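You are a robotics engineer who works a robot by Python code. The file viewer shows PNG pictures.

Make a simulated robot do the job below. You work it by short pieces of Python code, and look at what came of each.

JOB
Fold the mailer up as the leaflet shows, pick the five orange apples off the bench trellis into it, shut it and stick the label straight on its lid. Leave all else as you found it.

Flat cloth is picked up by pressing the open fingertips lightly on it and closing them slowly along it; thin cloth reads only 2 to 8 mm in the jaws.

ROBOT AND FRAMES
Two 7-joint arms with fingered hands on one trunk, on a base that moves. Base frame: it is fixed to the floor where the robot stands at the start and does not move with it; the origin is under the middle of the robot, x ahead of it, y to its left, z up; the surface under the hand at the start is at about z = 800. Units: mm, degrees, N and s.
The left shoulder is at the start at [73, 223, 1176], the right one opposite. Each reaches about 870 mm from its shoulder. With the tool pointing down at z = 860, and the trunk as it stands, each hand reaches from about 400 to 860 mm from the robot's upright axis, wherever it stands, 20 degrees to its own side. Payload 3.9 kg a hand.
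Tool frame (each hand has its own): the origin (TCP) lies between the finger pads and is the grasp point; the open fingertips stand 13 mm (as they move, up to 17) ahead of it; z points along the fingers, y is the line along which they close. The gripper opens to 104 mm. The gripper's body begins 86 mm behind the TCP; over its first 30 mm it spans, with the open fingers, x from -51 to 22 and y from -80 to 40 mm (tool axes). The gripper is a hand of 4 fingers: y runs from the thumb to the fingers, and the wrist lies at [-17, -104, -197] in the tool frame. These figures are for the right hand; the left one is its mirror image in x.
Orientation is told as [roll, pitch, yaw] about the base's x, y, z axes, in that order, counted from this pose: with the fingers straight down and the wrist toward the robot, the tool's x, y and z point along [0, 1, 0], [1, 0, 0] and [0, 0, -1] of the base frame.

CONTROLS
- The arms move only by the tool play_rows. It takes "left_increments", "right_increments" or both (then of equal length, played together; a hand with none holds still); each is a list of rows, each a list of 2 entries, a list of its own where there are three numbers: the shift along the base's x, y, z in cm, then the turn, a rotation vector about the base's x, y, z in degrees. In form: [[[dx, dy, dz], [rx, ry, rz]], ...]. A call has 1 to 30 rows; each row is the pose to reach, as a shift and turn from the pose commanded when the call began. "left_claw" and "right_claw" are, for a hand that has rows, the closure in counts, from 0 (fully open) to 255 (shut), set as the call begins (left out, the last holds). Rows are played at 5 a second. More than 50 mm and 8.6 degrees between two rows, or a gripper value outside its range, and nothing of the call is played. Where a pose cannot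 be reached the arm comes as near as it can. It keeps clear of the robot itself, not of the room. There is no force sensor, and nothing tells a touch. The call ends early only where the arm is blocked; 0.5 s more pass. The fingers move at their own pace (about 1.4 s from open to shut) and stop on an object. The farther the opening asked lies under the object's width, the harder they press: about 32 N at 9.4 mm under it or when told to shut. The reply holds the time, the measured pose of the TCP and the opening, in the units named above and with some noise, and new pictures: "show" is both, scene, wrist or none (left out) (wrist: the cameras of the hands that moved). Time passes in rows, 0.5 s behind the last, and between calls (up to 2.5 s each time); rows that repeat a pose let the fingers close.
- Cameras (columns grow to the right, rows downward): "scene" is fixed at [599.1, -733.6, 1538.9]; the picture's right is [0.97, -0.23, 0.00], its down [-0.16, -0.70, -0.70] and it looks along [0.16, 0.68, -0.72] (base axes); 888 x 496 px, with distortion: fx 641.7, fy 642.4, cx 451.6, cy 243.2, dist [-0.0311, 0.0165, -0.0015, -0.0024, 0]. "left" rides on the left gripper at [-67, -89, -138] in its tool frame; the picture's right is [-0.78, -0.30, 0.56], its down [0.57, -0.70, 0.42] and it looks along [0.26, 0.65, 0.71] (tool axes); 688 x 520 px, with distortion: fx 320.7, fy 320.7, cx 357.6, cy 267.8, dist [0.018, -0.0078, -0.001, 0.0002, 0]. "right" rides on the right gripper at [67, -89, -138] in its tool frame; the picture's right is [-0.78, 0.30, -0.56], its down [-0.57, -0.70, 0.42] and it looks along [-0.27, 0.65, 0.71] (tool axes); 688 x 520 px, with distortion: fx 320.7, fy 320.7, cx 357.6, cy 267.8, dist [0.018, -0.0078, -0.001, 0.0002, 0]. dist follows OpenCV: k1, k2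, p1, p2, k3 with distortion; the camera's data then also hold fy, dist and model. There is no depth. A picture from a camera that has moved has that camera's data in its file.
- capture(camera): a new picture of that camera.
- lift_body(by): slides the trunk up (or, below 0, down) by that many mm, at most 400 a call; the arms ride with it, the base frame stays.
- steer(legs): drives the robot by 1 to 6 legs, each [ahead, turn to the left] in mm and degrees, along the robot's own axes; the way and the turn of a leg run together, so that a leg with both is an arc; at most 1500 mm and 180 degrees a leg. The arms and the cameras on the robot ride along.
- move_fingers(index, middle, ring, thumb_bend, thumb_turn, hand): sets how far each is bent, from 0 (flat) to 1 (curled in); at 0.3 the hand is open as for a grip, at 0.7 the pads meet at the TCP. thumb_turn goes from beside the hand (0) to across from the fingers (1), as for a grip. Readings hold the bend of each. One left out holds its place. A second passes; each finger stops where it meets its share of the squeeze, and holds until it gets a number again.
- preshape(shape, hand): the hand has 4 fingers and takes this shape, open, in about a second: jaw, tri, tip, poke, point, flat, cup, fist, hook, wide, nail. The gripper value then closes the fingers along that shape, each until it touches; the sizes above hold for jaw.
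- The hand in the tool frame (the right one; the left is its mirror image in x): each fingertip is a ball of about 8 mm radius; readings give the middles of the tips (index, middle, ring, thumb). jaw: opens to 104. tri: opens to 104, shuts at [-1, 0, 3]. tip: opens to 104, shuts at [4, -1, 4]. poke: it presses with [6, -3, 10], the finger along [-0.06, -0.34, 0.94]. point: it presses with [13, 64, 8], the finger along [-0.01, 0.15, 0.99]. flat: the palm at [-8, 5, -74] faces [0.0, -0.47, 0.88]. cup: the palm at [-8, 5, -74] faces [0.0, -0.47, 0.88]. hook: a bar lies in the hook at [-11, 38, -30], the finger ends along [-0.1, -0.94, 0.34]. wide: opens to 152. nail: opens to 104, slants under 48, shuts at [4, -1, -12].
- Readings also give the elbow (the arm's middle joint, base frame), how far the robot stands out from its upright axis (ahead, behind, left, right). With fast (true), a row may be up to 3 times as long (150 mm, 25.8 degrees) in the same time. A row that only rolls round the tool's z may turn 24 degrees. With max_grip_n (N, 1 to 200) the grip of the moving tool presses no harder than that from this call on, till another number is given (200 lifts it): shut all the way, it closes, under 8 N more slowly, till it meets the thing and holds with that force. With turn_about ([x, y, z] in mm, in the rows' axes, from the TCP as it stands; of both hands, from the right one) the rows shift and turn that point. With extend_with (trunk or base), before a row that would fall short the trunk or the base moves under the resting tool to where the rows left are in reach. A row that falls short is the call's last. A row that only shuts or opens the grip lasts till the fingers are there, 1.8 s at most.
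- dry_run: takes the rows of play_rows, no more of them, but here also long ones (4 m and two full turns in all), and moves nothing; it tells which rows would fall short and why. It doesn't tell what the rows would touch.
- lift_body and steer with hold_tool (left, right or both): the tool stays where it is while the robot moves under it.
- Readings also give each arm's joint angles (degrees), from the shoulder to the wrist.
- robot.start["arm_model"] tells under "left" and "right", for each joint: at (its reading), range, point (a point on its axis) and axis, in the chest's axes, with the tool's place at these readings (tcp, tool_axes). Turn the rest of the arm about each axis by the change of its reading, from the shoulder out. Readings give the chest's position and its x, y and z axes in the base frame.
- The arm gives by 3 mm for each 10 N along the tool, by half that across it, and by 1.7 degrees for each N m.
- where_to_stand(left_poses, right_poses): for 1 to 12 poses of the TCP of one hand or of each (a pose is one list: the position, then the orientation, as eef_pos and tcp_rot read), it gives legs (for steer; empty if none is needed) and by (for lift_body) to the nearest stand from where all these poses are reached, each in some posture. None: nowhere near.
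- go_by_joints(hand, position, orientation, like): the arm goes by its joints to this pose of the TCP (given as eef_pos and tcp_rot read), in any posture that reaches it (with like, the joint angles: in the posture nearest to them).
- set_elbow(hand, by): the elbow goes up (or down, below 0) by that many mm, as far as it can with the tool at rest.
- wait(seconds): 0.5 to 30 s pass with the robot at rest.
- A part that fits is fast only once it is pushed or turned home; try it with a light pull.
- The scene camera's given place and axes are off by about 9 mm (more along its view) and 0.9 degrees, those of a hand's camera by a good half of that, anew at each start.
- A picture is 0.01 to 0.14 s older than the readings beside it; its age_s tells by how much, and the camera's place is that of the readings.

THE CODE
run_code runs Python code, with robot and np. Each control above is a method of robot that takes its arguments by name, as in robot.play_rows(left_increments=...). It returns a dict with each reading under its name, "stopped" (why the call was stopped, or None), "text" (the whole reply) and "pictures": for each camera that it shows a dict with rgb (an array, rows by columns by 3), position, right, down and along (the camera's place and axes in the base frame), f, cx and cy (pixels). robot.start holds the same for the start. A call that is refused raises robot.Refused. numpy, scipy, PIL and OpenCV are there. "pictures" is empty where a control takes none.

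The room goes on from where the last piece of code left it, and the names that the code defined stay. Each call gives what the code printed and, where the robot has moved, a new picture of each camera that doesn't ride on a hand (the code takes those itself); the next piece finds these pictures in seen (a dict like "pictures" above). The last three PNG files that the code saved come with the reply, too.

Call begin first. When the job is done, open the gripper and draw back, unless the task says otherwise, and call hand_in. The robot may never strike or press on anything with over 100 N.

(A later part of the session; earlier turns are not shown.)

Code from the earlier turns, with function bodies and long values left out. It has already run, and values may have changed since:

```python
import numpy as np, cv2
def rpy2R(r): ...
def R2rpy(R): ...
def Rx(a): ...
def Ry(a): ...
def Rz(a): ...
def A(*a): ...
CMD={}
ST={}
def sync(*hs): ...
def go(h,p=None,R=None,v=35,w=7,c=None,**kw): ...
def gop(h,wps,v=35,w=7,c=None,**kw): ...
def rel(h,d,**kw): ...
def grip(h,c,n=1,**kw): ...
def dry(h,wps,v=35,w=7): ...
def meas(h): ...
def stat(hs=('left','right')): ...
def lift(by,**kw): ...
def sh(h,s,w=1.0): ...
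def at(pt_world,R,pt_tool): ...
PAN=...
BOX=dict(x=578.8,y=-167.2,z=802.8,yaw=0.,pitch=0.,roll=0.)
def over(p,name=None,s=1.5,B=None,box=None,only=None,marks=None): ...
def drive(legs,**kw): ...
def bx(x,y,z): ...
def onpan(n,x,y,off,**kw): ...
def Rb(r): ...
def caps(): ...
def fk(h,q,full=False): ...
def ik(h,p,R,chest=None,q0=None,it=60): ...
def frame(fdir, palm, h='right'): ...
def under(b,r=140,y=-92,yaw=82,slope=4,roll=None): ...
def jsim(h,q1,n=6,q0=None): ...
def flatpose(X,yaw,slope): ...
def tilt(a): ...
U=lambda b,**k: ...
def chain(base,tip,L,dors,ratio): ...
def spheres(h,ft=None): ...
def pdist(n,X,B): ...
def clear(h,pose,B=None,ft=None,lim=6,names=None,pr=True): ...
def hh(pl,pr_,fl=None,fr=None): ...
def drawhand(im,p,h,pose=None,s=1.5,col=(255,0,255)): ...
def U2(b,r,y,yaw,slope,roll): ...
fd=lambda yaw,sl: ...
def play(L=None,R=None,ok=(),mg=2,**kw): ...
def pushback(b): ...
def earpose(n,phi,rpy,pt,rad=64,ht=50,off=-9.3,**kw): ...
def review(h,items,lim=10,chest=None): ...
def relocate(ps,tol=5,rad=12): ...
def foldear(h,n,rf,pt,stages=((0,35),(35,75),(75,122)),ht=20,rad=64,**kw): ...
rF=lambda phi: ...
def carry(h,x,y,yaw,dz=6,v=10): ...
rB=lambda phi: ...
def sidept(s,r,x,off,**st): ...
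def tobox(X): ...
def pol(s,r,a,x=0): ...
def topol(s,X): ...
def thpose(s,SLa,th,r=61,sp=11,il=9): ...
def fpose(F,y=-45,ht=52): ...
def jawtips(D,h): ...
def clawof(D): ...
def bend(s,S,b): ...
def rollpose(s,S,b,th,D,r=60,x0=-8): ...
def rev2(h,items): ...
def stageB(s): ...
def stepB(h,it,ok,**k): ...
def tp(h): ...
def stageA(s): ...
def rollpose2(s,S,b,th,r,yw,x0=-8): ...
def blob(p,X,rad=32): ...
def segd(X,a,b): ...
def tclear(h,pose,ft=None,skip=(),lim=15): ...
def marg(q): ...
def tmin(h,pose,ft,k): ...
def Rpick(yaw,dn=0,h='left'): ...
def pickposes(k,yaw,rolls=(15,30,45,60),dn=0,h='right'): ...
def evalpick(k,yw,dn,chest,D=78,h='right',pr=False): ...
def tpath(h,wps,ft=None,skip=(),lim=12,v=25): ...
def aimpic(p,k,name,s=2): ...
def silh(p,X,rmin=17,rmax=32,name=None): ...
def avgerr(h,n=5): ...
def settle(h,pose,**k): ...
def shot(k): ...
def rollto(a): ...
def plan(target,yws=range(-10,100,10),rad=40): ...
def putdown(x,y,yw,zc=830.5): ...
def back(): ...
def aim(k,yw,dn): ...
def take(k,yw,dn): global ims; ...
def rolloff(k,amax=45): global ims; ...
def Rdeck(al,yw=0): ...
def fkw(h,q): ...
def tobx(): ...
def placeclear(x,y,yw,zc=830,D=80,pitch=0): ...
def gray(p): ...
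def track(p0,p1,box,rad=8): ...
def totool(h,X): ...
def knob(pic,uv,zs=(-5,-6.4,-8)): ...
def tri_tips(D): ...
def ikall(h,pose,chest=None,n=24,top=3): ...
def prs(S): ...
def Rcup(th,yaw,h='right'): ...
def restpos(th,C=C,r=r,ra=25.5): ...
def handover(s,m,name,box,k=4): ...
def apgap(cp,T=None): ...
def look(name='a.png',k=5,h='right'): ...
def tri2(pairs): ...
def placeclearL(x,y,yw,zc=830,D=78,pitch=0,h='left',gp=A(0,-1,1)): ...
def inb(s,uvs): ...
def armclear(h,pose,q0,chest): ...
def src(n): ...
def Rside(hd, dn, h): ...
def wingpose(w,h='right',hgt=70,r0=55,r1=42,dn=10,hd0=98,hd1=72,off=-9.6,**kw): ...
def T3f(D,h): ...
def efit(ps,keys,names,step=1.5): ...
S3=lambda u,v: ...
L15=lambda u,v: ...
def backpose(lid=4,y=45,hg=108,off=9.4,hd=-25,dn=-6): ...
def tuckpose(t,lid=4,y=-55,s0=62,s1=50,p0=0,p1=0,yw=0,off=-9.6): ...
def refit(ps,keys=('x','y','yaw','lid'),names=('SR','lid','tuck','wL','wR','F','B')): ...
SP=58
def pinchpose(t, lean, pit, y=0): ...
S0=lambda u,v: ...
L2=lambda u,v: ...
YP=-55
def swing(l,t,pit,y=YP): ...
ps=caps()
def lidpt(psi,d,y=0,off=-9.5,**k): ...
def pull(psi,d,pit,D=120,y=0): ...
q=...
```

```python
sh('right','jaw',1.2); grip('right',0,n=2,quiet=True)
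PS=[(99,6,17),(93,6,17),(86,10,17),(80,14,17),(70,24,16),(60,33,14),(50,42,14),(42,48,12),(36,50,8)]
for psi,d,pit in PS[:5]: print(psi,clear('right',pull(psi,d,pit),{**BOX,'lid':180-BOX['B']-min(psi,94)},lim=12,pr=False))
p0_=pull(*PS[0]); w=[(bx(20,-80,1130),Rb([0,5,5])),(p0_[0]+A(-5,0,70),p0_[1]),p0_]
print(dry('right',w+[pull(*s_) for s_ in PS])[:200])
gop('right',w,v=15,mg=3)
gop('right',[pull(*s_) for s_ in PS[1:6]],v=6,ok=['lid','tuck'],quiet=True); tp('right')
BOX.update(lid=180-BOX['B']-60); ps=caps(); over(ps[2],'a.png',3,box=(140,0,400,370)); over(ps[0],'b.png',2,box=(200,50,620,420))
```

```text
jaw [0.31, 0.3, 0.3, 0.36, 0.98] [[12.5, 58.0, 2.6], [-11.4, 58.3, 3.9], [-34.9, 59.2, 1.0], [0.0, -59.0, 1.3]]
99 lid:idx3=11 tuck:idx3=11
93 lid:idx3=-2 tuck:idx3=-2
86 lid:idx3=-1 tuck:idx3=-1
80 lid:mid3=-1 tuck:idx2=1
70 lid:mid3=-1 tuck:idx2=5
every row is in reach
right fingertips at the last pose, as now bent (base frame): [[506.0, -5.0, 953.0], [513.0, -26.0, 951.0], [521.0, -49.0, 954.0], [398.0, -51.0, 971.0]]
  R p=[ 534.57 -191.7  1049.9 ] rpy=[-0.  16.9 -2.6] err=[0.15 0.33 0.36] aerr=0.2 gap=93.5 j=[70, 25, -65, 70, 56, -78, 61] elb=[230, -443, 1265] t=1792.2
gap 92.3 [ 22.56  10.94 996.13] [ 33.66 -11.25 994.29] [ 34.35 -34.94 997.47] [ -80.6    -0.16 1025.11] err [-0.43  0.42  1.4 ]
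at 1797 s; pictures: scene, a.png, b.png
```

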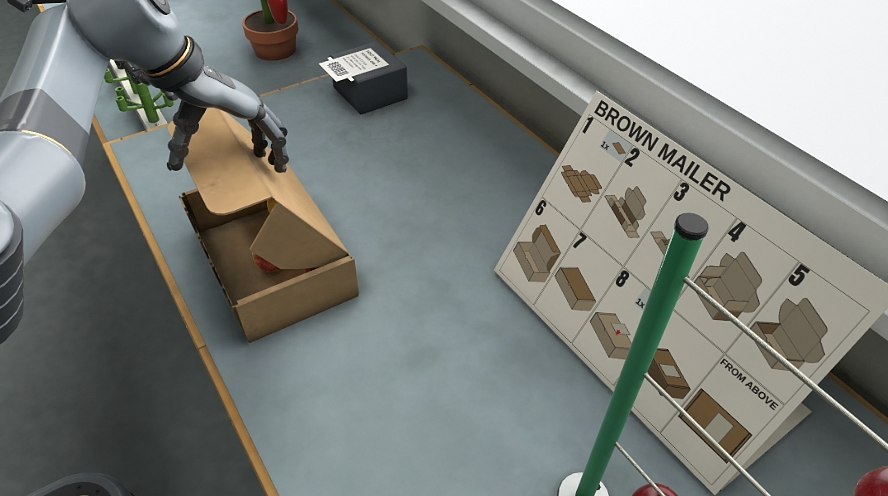

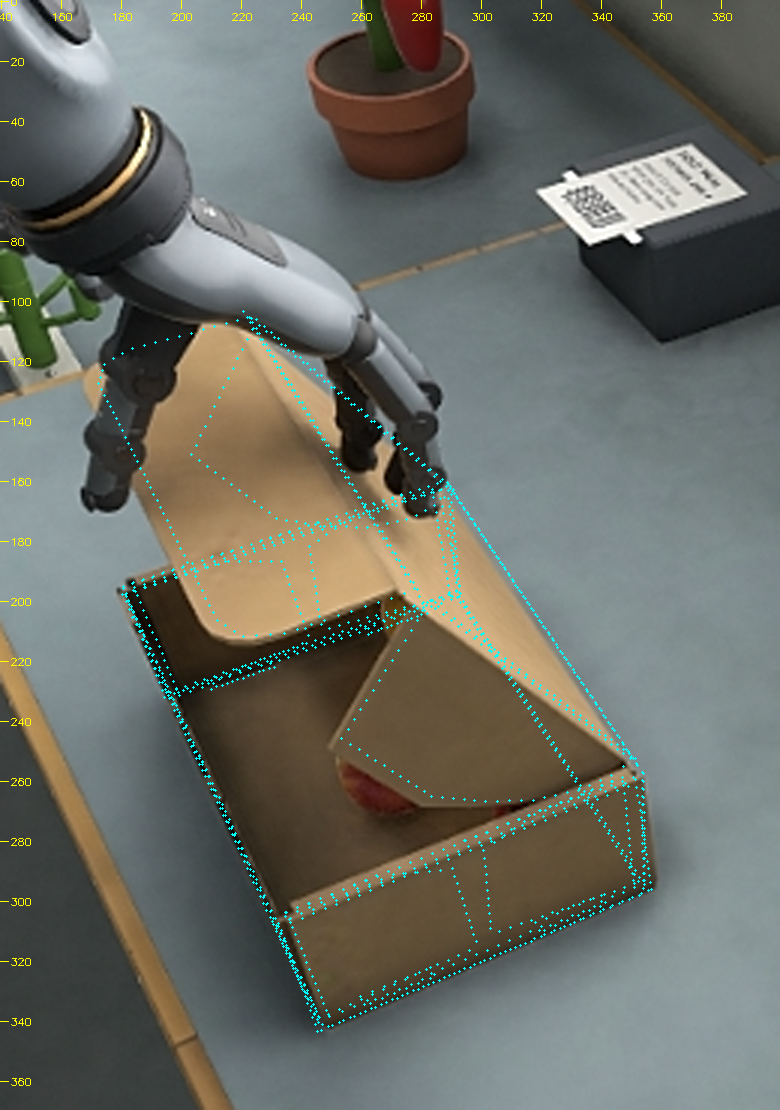

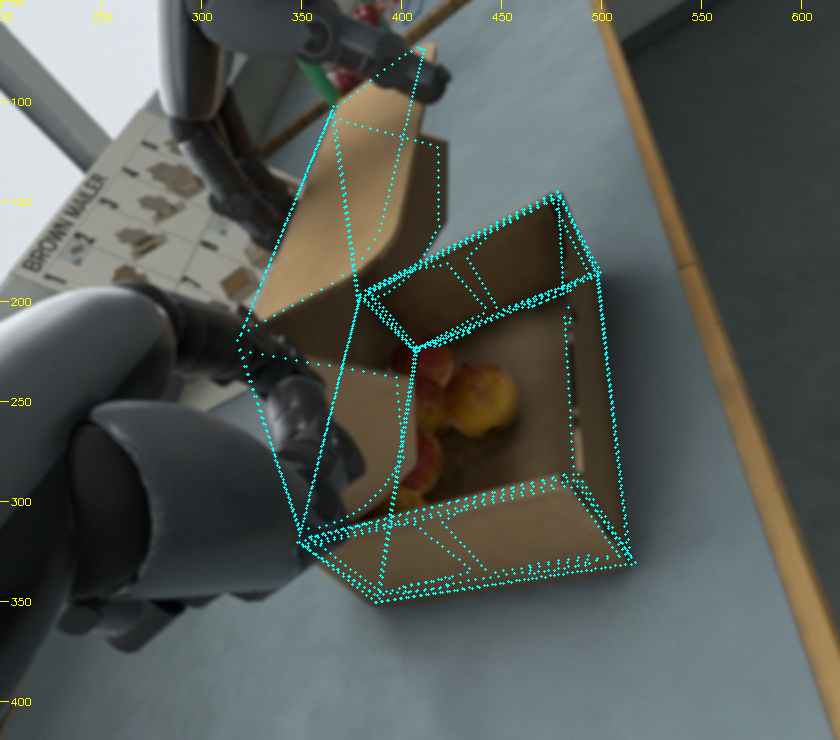

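```python
print(ST['right_fingertips'],ST['right_bend'])
BOX['B']=89
def pull(psi,d,pit,y=0): T=np.array(ST['right_fingertips']); return at(lidpt(psi,d,y+11),Rb([0,pit,0]),T[0])
for s_ in ((52,38,14),(45,42,12),(38,45,8)): print(s_,clear('right',pull(*s_),{**BOX,'lid':180-BOX['B']-s_[0]},lim=20,pr=False))
gop('right',[pull(*s_) for s_ in ((52,38,14),(45,42,12),(38,45,8))],v=5,ok=['lid','tuck'],quiet=True); tp('right'); print(ST['right_fingertips'])
BOX.update(lid=180-BOX['B']-38); ps=caps(); over(ps[2],'a.png',3,box=(140,0,400,370)); over(ps[0],'b.png',2,box=(200,50,620,420))
```

```text
[[11.0, 48.1, 5.0], [-11.2, 59.3, 4.2], [-34.9, 59.2, 1.0], [0.0, -59.0, 1.3]] [0.38, 0.3, 0.3, 0.36, 0.98]
(52, 38, 14) lid:idx3=0 tuck:th3=5
(45, 42, 12) lid:idx3=0 tuck:th3=10
(38, 45, 8) lid:idx3=0 tuck:th3=12
gap 93.3 [  0.46  13.22 959.95] [  8.52  -9.07 958.93] [  8.86 -32.79 961.99] [-108.3     2.    977.92] err [-1.71  2.12  2.03]
[[11.1, 51.2, 4.4], [-11.2, 59.3, 4.2], [-34.9, 59.2, 1.0], [0.0, -59.0, 1.3]]
at 1802 s; pictures: scene, a.png, b.png
```

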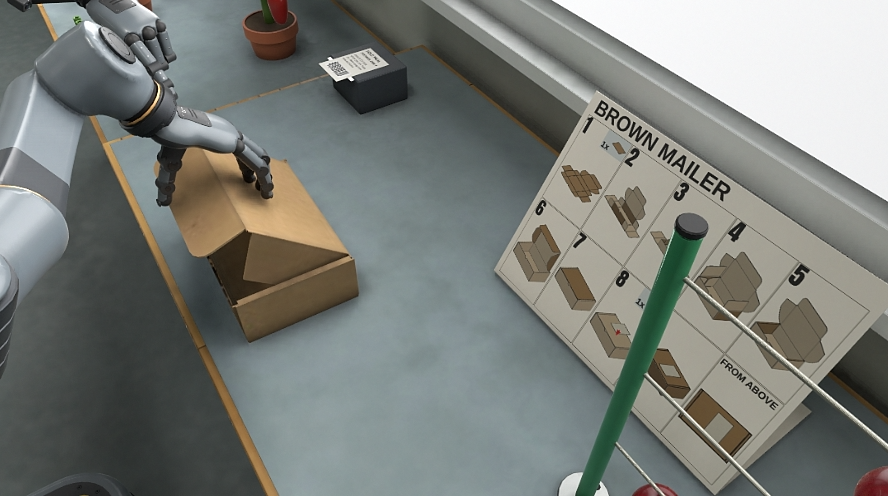

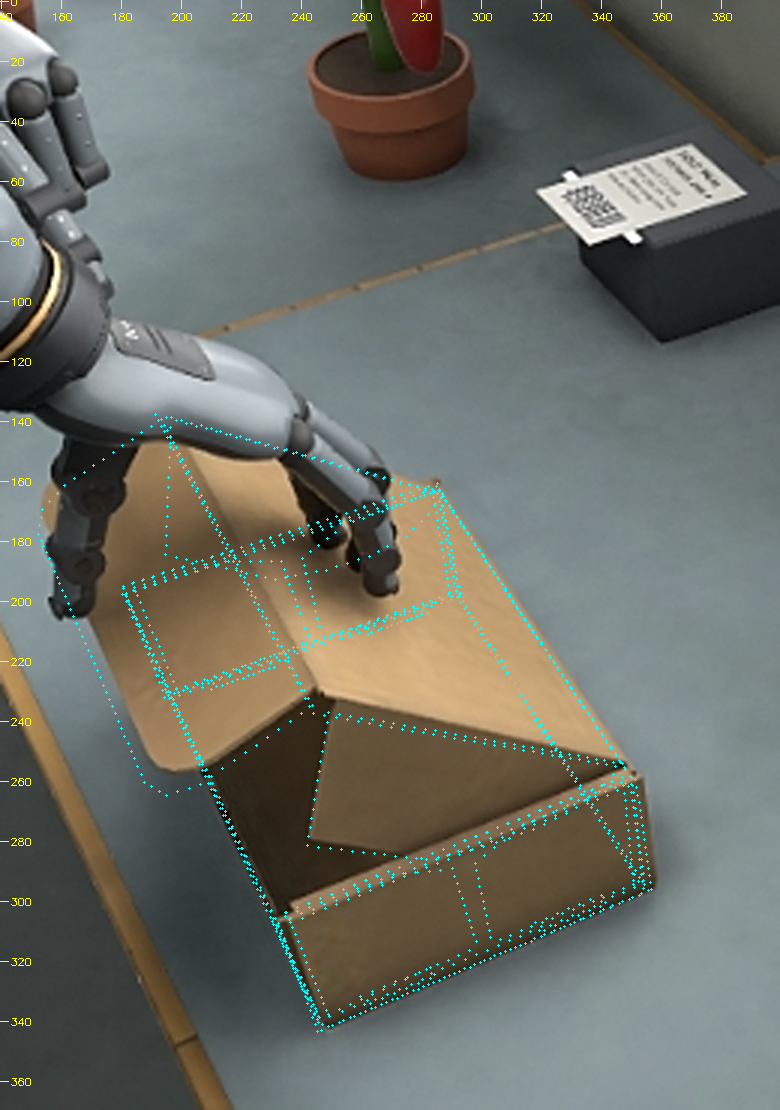

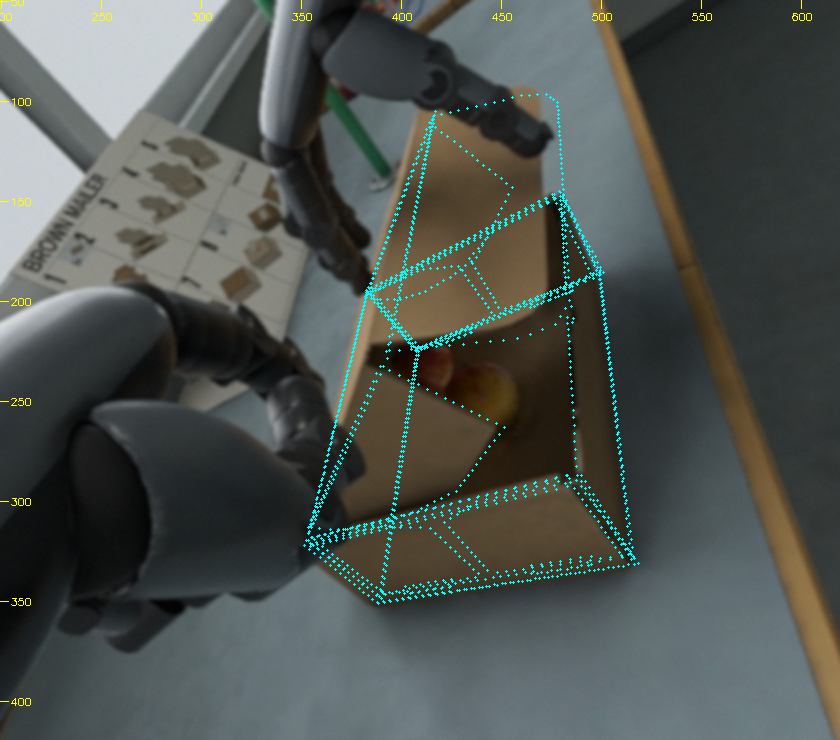

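```python
PTL=A(-12.5,63,0)
def brace(yw=-100,z=840,y=3,gap=0,tilt=0): return at(bx(81.25+1.4+8+1.5+gap,y,z),Rb([0,0,yw])@Rx(0) if tilt==0 else Rz(BOX['yaw'])@Ry(tilt)@rpy2R([0,0,yw]),PTL)
def corner(psi,t,B=88,df=45,s=50,y=0):
    l=180-B-psi; F_=onpan('lid',318.2-df,y,-9.4,lid=l,B=B); T_=onpan('tuck',318.2+s,y,-9.4,lid=l,tuck=t,B=B)
    d=Rz(-BOX['yaw'])@(F_-T_); D=np.hypot(d[0],d[2]); R=Rb([0,-np.degrees(np.arctan2(d[2],d[0])),0])
    return at((F_+T_)/2,R,A(0,-.5,3.3)),D,dict(lid=l,tuck=t,B=B)
bp=brace(); print(clear('left',bp,lim=20,pr=False))
for psi,t in ((38,60),(34,75),(32,98),(20,98)):
    po,D,st=corner(psi,t); print(psi,t,round(D),np.round(R2rpy(po[1])),np.round(tobox(po[0])),clear('right',po,{**BOX,**st},ft=jawtips(D,'right'),lim=15,pr=False),hh(bp,po,None,jawtips(D,'right')),'tip',np.round(tobox(onpan('tuck',392,0,0,**st))))
for cx,cz in ((-60,1260),(-40,1240),(-20,1280)):
    ch=(A(cx,-187,cz),0.); print(cx,cz,prs(ikall('left',bp,chest=ch,n=8,top=1)))
    q=np.array(ST['right_joint angles'])
    for po in (CMD['right'],corner(32,98)[0],corner(20,98)[0]):
        q,e,a,el,wr=ik('right',*po,ch,q); print('    ',np.round(q),round(e))
```

```text
lid:th2=-10 B:th3=-9
38 60 92 [-0.  6. -2.] [-44.   0. 966.] lid:mid3=-0 tuck:th3=1 L.idx1-R.idx3=95 tip [-109.   -0.  950.]
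34 75 87 [ 0. -6. -2.] [-48.   0. 951.] lid:mid3=-0 tuck:th3=0 L.idx1-R.idx3=97 tip [-103.    0.  920.]
32 98 77 [ -0. -20.  -2.] [-44.  -0. 938.] lid:idx3=-0 tuck:th3=0 L.idx1-R.idx3=98 tip [-81.  -0. 897.]
20 98 77 [  0. -32.  -2.] [-53.  -0. 911.] lid:idx3=-0 tuck:th3=0 F:th3=4 L.idx1-R.idx3=105 tip [-81.   0. 862.]
-60 1260 m19 [67, 10, -44, 21, 92, -76, -93] el[298, 3, 1167]
     [ 70.  47. -84. 124.  43. -83. 100.] 0
     [ 43.  38. -84. 121. -11. -91.  98.] 0
     [ 17.  28. -71. 110. -45. -79.  88.] 0
-40 1240 m41 [58, 24, -50, 53, 94, -74, -77] el[302, 83, 1119]
     [ 74.  49. -86. 129.  46. -84. 104.] 0
     [ 45.  39. -85. 126. -10. -95.  99.] 0
     [ 12.  28. -70. 115. -48. -80.  84.] 0
-20 1280 m50 [60, 27, -67, 54, 108, -64, -80] el[325, 96, 1170]
     [ 66.  46. -86. 129.  37. -86. 104.] 0
     [ 30.  35. -81. 121. -22. -91.  92.] 0
     [  6.  26. -70. 110. -55. -75.  87.] 0
at 1802 s; pictures: none, as the robot has not moved
```

```python
sh('left','tri',1.2); grip('left',90,n=3,quiet=True); TL=np.array(ST['left_fingertips']); print(TL)
def brace(yw=-100,z=842,y=3,gap=0,tilt=5): return at(bx(81.25+1.4+8+1.0+gap,y,z),Rz(BOX['yaw'])@Ry(tilt)@rpy2R([0,0,yw]),TL[0])
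for yw,tl_ in ((-90,5),(-90,12),(-100,5),(-100,10)):
    bp=brace(yw,tilt=tl_); C,r,nm=spheres('left'); X=bp[0]+C@bp[1].T; nm=np.array(nm)
    dd={n:min(np.min((pdist(p_,X,BOX)-r)[nm==n]) for p_ in ('B','lid')) for n in ('idx1','idx2','idx3','th1','th2','th3','cam')}
    print(yw,tl_,{k:round(v) for k,v in dd.items()},prs(ikall('left',bp,chest=(A(-25,-187,1250),0.),n=6,top=1)))
```

```text
tri [0.3, 0.3, 0.95, 0.3, 0.98] [[-10.9, 59.5, 2.1], [11.0, 60.2, 3.6], [30.4, -7.0, -54.1], [0.5, -60.4, 0.3]]
[[-11.2  41.4   3.7]
 [ 10.6  40.4   3.3]
 [ 30.4  -7.  -54.1]
 [ -0.2 -42.1   2.6]]
-90 5 {'idx1': 2, 'idx2': 1, 'idx3': 0, 'th1': 6, 'th2': -1, 'th3': 1, 'cam': 54} m42 [67, 31, -92, 44, -41, 58, 91] el[329, 104, 1166]
-90 12 {'idx1': 7, 'idx2': 2, 'idx3': 0, 'th1': 10, 'th2': 3, 'th3': 4, 'cam': 68} m35 [54, 18, -41, 51, 85, -80, -63] el[309, 63, 1108]
-100 5 {'idx1': 2, 'idx2': 0, 'idx3': 0, 'th1': 16, 'th2': 14, 'th3': 17, 'cam': 70} m41 [60, 22, -55, 51, 99, -74, -74] el[322, 73, 1134]
-100 10 {'idx1': 5, 'idx2': 1, 'idx3': 0, 'th1': 19, 'th2': 17, 'th3': 19, 'cam': 78} m32 [65, 15, -55, 34, 103, -80, -80] el[332, 30, 1150]
at 1809 s; pictures: scene
```

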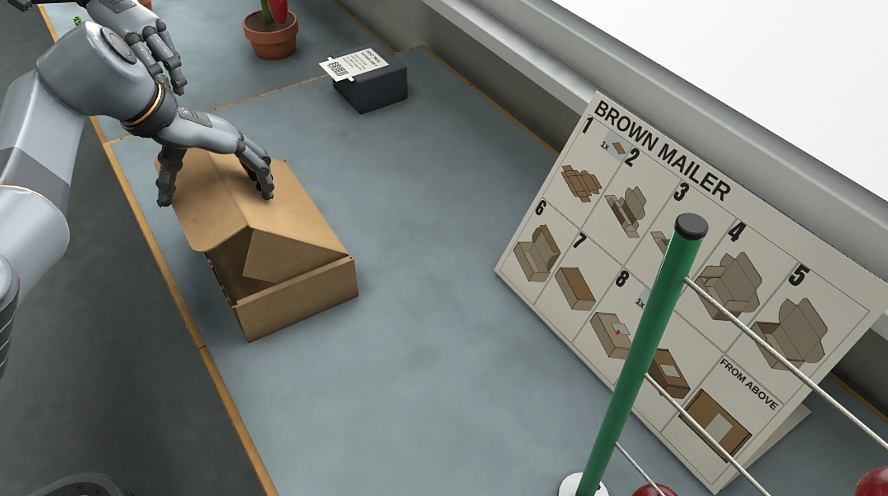

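```python
keep=CMD['right']; print(tobox(meas('right')[0]))
drive([[110,0]],hold_tool='right'); lift(-70,hold_tool='right'); sync('right'); sync('left'); stat(); tp('right'); print(ST['right_fingertips'])
ps=caps(); over(ps[2],'a.png',3,box=(140,60,400,370)); over(ps[0],'b.png',1.5)
```

```text
[-48.56  -0.4  970.6 ]
robot (array([ -26.45, -186.71, 1330.  ]), np.float64(0.029610839542527856))
  L p=[529.21  42.67 930.7 ] rpy=[  0.  -15.1 -67.5] err=[0. 0. 0.] aerr=0.0 gap=66.7 j=[37, 76, -50, 100, 124, -41, -61] elb=[171, 295, 1218] t=1815.1
  R p=[ 420.22 -188.07  971.5 ] rpy=[ 0.2  7.8 -2.6] err=[0. 0. 0.] aerr=0.0 gap=93.9 j=[52, 41, -71, 128, 32, -96, 93] elb=[282, -543, 1141] t=1815.1
gap 93.9 [ 10.22  10.43 960.35] [ 11.77 -12.27 958.84] [ 10.47 -36.48 962.35] [-106.57   -1.28  978.22] err [0. 0. 0.]
[[12.0, 59.1, 3.2], [-10.7, 60.9, 4.4], [-34.9, 59.2, 1.0], [0.0, -59.0, 1.3]]
at 1815 s; pictures: scene, a.png, b.png
```

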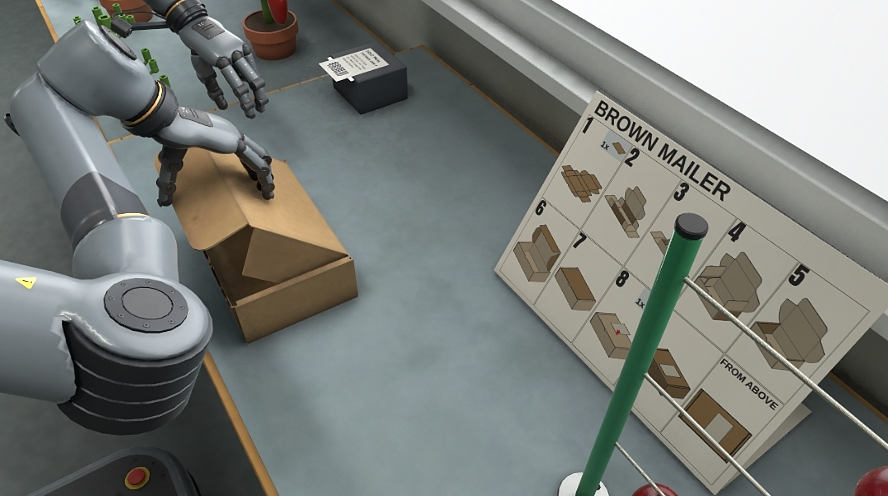

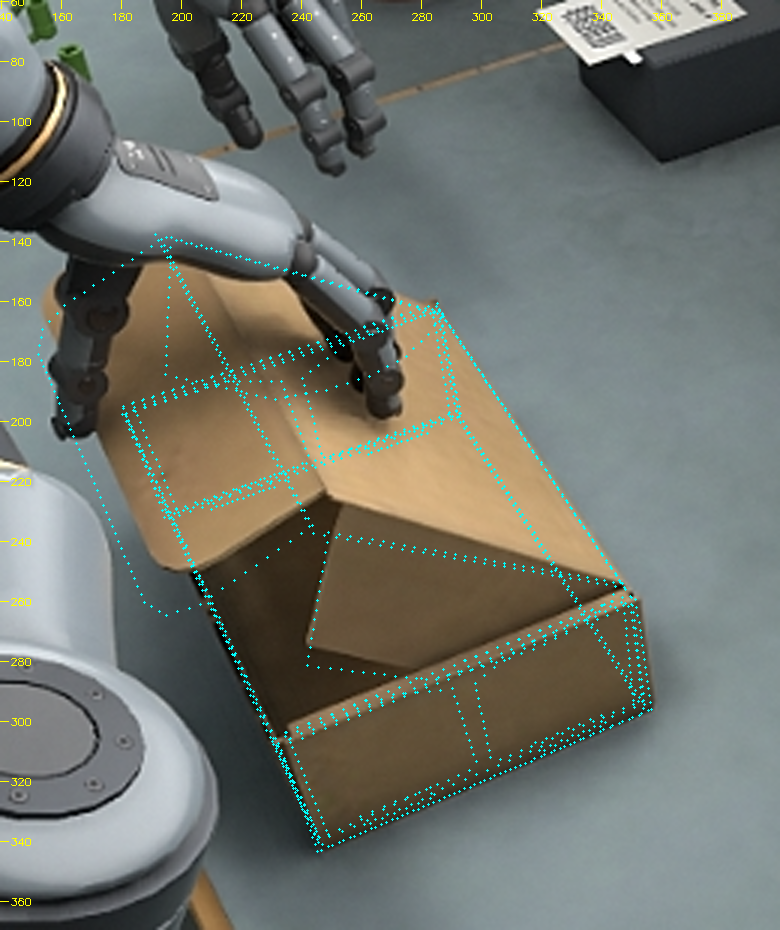

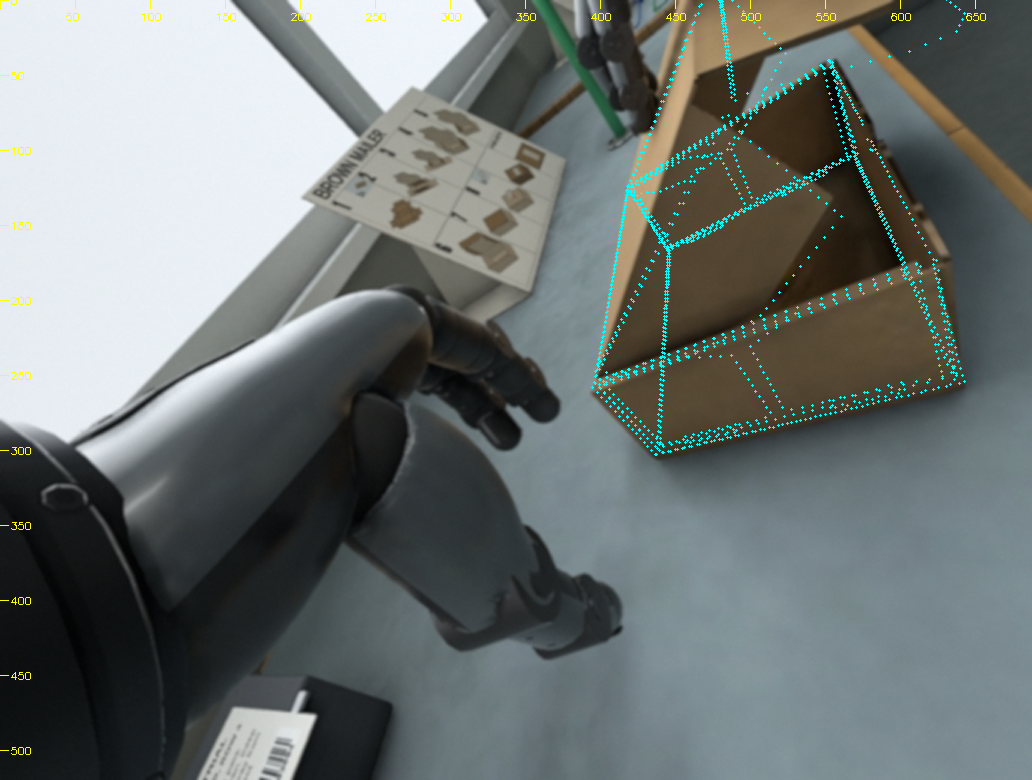

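```python
for n in ['brace','corner','pull','lidpt','play','go','gop','rel','both','grip','onpan','bx','at','Rb','jawtips','clawof','over','fitpts','tips','tobox','clear']:
    try: src(n)
    except Exception as e: print(n,'ERR',e)
print(BOX)
```

```text
{'x': np.float64(468.1764406456146), 'y': np.float64(-188.68522547724947), 'z': 802.8, 'yaw': np.float64(-2.455440232304633), 'pitch': 0, 'roll': 0, 'F': np.float64(87.41530290930311), 'B': 89, 'lid': 53, 'tuck': 59, 'eFL': 90, 'eBL': 90, 'SL': 90, 'spL': 90, 'IL': 90, 'wL': np.float64(97.71954831878637), 'eFR': 90, 'eBR': 90, 'SR': 90, 'spR': 90, 'IR': 90, 'wR': np.float64(90.66852632387521)}
at 1815 s; pictures: none, as the robot has not moved
```

```python
r=src('brace'); print(type(r)); print(r)
import inspect
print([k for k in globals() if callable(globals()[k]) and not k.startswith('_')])
```

```text
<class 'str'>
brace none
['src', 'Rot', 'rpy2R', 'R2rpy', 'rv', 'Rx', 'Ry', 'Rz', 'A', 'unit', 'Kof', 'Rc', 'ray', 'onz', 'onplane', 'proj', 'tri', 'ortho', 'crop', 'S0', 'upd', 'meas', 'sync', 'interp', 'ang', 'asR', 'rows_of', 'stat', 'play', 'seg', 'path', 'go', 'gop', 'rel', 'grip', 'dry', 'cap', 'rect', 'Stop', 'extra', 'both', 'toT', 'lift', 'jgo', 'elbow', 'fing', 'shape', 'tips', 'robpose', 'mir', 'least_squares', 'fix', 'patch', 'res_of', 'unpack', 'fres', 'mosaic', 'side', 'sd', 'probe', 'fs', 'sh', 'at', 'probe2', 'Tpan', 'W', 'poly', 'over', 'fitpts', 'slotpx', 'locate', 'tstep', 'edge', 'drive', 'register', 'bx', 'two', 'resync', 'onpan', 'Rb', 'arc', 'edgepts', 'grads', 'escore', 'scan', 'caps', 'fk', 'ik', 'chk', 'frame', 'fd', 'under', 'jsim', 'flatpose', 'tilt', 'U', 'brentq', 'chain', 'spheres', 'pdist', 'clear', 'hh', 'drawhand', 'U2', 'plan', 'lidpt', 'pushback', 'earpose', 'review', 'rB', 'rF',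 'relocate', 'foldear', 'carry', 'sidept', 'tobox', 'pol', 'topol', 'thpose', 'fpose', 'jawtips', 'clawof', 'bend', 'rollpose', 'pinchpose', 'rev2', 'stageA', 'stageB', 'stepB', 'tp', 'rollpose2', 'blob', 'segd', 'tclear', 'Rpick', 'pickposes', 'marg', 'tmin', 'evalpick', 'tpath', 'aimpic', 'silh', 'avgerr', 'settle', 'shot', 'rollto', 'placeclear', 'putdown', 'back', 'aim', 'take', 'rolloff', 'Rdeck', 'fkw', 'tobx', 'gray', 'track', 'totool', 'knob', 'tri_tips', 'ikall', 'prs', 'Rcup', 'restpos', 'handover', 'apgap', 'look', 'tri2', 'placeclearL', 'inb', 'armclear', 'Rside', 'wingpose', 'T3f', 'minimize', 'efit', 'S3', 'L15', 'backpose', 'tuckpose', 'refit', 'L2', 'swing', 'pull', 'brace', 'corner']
at 1815 s; pictures: none, as the robot has not moved
```

```python
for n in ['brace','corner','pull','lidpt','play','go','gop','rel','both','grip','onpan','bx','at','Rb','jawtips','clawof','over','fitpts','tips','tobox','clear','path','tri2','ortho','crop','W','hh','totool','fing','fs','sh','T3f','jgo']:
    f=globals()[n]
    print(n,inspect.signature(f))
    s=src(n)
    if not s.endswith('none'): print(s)
```

```text
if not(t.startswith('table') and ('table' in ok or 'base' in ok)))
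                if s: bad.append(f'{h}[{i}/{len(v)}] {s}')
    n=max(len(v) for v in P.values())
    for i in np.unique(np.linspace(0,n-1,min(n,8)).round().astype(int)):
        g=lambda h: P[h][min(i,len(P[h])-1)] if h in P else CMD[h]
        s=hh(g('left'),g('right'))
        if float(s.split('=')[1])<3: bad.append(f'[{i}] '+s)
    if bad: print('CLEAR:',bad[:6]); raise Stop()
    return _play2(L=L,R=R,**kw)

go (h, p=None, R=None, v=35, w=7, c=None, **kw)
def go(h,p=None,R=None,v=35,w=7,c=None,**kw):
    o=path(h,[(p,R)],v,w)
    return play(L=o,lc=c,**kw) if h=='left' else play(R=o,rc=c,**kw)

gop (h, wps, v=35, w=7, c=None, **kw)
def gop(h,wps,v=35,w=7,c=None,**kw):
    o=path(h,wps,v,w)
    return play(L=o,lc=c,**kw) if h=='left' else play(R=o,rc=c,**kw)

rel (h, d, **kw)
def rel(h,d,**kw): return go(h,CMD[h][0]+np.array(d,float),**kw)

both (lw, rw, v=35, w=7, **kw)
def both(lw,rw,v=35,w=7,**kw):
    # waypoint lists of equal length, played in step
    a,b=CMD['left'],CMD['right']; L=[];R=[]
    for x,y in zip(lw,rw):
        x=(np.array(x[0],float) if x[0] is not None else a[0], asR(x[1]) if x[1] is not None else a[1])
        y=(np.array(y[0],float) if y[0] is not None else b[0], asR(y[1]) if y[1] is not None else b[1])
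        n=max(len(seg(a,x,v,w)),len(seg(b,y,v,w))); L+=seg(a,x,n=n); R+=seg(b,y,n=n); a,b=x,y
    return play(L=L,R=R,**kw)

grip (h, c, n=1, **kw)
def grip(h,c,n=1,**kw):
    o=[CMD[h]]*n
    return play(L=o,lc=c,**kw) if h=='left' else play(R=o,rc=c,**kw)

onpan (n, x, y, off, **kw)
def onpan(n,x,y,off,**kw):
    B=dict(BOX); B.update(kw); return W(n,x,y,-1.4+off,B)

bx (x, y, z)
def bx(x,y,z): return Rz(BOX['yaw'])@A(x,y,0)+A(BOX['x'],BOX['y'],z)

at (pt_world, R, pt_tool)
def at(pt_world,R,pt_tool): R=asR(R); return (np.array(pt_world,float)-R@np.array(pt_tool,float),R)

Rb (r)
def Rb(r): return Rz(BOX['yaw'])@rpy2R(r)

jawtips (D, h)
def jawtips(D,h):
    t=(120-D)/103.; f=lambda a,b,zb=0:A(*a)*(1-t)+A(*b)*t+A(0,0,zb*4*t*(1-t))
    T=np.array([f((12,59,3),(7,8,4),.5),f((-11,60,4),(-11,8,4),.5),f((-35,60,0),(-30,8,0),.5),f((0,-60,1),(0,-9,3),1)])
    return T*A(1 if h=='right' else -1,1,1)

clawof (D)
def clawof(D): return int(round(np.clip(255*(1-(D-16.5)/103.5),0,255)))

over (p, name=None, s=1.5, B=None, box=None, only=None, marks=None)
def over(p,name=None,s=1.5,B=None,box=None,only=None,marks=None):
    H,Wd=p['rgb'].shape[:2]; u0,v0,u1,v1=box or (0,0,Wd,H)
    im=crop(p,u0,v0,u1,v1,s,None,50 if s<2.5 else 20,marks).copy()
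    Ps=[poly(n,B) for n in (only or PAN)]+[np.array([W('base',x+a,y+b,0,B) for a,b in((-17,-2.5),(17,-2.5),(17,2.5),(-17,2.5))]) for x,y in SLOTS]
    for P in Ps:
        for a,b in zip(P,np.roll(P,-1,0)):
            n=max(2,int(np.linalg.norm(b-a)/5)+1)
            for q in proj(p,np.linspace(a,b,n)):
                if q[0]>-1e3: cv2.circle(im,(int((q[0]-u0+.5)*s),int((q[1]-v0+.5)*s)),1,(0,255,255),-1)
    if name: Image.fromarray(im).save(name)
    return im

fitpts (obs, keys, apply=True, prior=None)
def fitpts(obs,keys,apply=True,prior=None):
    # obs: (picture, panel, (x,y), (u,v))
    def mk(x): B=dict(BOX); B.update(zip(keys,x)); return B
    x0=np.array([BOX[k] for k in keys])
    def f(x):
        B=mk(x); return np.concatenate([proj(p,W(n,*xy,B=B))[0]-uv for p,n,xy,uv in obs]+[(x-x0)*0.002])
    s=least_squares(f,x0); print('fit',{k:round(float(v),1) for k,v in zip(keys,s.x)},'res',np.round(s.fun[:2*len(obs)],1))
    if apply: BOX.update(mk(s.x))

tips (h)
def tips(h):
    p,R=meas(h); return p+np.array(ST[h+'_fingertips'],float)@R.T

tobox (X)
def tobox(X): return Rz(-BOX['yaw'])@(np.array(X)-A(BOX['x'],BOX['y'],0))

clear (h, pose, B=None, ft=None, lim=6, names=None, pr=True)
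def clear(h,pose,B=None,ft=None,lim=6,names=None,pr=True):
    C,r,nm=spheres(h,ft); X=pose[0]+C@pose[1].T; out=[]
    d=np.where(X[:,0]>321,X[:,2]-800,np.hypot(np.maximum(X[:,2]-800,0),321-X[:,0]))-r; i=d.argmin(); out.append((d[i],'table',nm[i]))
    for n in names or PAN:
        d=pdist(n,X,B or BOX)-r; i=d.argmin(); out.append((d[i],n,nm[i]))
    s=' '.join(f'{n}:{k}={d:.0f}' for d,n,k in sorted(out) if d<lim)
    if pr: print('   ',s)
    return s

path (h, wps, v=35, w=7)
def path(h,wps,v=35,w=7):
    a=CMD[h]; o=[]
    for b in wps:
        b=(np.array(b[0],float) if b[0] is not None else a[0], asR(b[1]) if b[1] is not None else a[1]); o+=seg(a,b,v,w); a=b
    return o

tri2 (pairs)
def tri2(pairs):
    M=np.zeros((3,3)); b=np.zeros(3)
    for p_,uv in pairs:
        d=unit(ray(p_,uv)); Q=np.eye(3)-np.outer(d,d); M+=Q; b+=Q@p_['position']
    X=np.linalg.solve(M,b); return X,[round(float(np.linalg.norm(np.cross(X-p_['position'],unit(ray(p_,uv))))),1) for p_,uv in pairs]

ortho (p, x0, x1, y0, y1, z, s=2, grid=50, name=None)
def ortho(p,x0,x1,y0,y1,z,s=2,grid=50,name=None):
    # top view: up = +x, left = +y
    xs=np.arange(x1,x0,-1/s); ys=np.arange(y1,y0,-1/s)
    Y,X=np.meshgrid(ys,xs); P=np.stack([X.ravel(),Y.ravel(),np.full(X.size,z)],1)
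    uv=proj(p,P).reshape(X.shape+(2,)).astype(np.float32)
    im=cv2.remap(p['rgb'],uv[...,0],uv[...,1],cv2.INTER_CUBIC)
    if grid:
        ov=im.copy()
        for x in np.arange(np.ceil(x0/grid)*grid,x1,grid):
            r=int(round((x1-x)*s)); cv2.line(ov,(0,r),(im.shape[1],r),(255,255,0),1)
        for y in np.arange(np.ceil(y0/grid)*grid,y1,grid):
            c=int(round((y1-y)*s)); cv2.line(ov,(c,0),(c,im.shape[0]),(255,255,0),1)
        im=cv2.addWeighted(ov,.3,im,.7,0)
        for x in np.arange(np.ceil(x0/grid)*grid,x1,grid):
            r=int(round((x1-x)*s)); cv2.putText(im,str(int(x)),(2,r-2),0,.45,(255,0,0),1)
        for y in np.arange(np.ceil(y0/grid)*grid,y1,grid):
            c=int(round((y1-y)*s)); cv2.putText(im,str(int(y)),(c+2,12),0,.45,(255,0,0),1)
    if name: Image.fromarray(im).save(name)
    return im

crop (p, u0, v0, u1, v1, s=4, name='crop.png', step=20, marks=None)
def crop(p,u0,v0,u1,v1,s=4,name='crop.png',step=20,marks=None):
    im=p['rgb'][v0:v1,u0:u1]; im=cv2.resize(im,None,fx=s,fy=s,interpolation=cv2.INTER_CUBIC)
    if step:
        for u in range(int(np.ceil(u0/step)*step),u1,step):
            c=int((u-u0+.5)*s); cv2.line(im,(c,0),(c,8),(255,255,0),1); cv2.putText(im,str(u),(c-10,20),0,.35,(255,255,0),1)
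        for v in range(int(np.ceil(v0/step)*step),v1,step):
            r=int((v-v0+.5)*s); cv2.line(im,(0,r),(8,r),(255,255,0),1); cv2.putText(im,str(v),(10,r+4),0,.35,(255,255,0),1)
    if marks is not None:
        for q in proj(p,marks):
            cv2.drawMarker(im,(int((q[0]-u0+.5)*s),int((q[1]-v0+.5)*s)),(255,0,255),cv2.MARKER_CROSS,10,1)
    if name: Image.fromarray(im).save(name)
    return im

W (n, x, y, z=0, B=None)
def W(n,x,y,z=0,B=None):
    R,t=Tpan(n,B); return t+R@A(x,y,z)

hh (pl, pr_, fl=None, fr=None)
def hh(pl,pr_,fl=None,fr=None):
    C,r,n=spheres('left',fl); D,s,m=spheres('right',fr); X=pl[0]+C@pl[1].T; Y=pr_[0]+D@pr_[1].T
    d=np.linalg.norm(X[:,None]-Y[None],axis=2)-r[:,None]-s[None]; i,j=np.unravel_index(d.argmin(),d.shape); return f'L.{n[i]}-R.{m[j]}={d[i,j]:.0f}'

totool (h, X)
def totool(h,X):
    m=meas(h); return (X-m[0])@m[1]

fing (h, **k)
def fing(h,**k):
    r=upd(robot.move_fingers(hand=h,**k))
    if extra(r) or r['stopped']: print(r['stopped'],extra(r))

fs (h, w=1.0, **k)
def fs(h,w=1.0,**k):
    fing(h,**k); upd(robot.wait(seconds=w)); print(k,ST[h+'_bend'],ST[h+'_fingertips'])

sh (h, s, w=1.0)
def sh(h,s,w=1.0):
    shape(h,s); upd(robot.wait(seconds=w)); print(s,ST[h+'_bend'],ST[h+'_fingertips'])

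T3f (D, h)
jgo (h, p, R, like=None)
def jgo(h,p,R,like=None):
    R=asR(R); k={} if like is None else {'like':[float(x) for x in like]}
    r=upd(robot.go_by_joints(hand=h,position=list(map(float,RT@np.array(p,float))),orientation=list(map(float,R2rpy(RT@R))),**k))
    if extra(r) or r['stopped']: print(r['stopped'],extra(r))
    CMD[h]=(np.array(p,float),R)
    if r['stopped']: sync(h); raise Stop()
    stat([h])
at 1815 s; pictures: none, as the robot has not moved
```

```python
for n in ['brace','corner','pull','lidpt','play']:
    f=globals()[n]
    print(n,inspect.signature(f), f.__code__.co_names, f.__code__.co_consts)
print(src('play')[:1500])
print(src('lidpt'))
print(src('Tpan')); print(PAN)
P=caps()
over(P[0],'l.png',1.5); over(P[1],'r.png',1.5); over(P[2],'s.png',3,box=(140,0,480,260))
stat(['left','right'])
```

```text
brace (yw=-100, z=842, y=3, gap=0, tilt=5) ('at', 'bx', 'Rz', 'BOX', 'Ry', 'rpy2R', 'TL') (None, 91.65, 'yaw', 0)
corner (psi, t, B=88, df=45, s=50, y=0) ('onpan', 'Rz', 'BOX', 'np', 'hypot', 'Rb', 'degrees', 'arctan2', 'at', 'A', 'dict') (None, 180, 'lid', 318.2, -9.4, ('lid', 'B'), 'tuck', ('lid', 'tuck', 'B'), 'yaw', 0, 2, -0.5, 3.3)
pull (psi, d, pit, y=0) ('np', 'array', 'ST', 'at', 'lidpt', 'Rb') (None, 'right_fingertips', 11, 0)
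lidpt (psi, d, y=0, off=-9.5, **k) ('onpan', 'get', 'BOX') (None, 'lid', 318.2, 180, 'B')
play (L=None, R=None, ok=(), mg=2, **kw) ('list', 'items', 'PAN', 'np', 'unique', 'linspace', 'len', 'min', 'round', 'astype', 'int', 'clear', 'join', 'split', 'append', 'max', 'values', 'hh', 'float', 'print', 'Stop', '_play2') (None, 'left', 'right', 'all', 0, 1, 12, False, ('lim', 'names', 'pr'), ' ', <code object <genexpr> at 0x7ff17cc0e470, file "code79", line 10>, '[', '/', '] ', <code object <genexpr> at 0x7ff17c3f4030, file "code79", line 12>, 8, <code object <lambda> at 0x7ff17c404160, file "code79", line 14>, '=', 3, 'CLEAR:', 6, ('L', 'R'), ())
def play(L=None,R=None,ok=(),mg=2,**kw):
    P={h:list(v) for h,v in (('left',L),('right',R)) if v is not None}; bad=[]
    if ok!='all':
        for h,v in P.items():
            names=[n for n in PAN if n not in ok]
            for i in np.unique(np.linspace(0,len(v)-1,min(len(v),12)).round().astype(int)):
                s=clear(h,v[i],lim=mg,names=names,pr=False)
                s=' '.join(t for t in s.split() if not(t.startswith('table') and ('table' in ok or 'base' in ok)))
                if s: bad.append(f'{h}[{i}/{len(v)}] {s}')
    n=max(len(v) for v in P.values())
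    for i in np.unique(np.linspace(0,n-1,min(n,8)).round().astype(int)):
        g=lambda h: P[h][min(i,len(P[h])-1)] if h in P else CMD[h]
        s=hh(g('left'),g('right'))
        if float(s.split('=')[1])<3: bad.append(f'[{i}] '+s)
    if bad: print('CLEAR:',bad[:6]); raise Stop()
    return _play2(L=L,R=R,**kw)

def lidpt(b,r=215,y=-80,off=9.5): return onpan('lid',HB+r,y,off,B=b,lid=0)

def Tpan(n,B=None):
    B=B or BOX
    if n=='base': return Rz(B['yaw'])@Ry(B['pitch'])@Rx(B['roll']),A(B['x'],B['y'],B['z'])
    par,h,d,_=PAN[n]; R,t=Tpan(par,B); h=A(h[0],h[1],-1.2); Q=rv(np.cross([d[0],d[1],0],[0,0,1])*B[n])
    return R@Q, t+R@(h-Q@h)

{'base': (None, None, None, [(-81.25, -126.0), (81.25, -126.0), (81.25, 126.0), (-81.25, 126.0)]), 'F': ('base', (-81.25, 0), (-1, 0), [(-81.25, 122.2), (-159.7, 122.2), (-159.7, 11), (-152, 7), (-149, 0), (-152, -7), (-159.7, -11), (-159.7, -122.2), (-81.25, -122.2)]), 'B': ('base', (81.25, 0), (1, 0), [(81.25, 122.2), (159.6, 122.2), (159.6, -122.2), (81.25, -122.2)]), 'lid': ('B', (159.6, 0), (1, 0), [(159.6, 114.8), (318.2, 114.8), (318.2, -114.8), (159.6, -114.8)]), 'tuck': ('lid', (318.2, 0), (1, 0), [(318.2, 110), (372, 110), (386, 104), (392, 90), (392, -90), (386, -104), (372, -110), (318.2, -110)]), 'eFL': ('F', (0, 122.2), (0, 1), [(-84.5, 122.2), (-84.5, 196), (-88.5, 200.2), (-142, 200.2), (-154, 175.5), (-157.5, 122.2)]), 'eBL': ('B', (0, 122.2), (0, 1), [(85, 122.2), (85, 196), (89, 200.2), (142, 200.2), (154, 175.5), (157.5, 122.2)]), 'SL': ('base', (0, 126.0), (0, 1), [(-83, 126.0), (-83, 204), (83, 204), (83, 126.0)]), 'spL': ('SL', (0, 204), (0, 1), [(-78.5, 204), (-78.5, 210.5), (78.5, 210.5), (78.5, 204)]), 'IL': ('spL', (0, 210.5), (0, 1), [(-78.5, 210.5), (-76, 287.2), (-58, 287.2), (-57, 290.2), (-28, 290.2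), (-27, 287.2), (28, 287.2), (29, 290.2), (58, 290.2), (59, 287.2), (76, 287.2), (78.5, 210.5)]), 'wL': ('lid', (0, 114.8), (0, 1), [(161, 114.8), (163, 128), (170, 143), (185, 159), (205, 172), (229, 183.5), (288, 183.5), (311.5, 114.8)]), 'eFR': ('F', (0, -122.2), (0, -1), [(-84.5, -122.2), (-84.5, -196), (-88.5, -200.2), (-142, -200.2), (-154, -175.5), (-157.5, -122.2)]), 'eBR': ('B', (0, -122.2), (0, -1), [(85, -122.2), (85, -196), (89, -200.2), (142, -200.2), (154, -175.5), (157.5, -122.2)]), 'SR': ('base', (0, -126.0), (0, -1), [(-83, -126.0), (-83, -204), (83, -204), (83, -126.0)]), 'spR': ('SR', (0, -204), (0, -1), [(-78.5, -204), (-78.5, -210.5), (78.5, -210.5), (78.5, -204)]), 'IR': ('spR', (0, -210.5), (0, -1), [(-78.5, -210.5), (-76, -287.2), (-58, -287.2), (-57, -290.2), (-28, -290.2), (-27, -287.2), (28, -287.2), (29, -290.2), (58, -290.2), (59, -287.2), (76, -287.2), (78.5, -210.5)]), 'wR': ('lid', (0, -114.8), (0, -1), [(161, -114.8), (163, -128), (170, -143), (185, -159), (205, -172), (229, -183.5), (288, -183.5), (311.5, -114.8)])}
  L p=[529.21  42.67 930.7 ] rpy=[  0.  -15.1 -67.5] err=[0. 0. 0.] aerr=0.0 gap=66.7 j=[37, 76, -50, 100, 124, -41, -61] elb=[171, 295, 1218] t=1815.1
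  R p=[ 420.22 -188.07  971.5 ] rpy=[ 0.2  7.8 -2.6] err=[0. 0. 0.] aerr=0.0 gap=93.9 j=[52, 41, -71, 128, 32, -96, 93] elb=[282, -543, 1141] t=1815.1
at 1818 s; pictures: l.png, r.png, s.png
```

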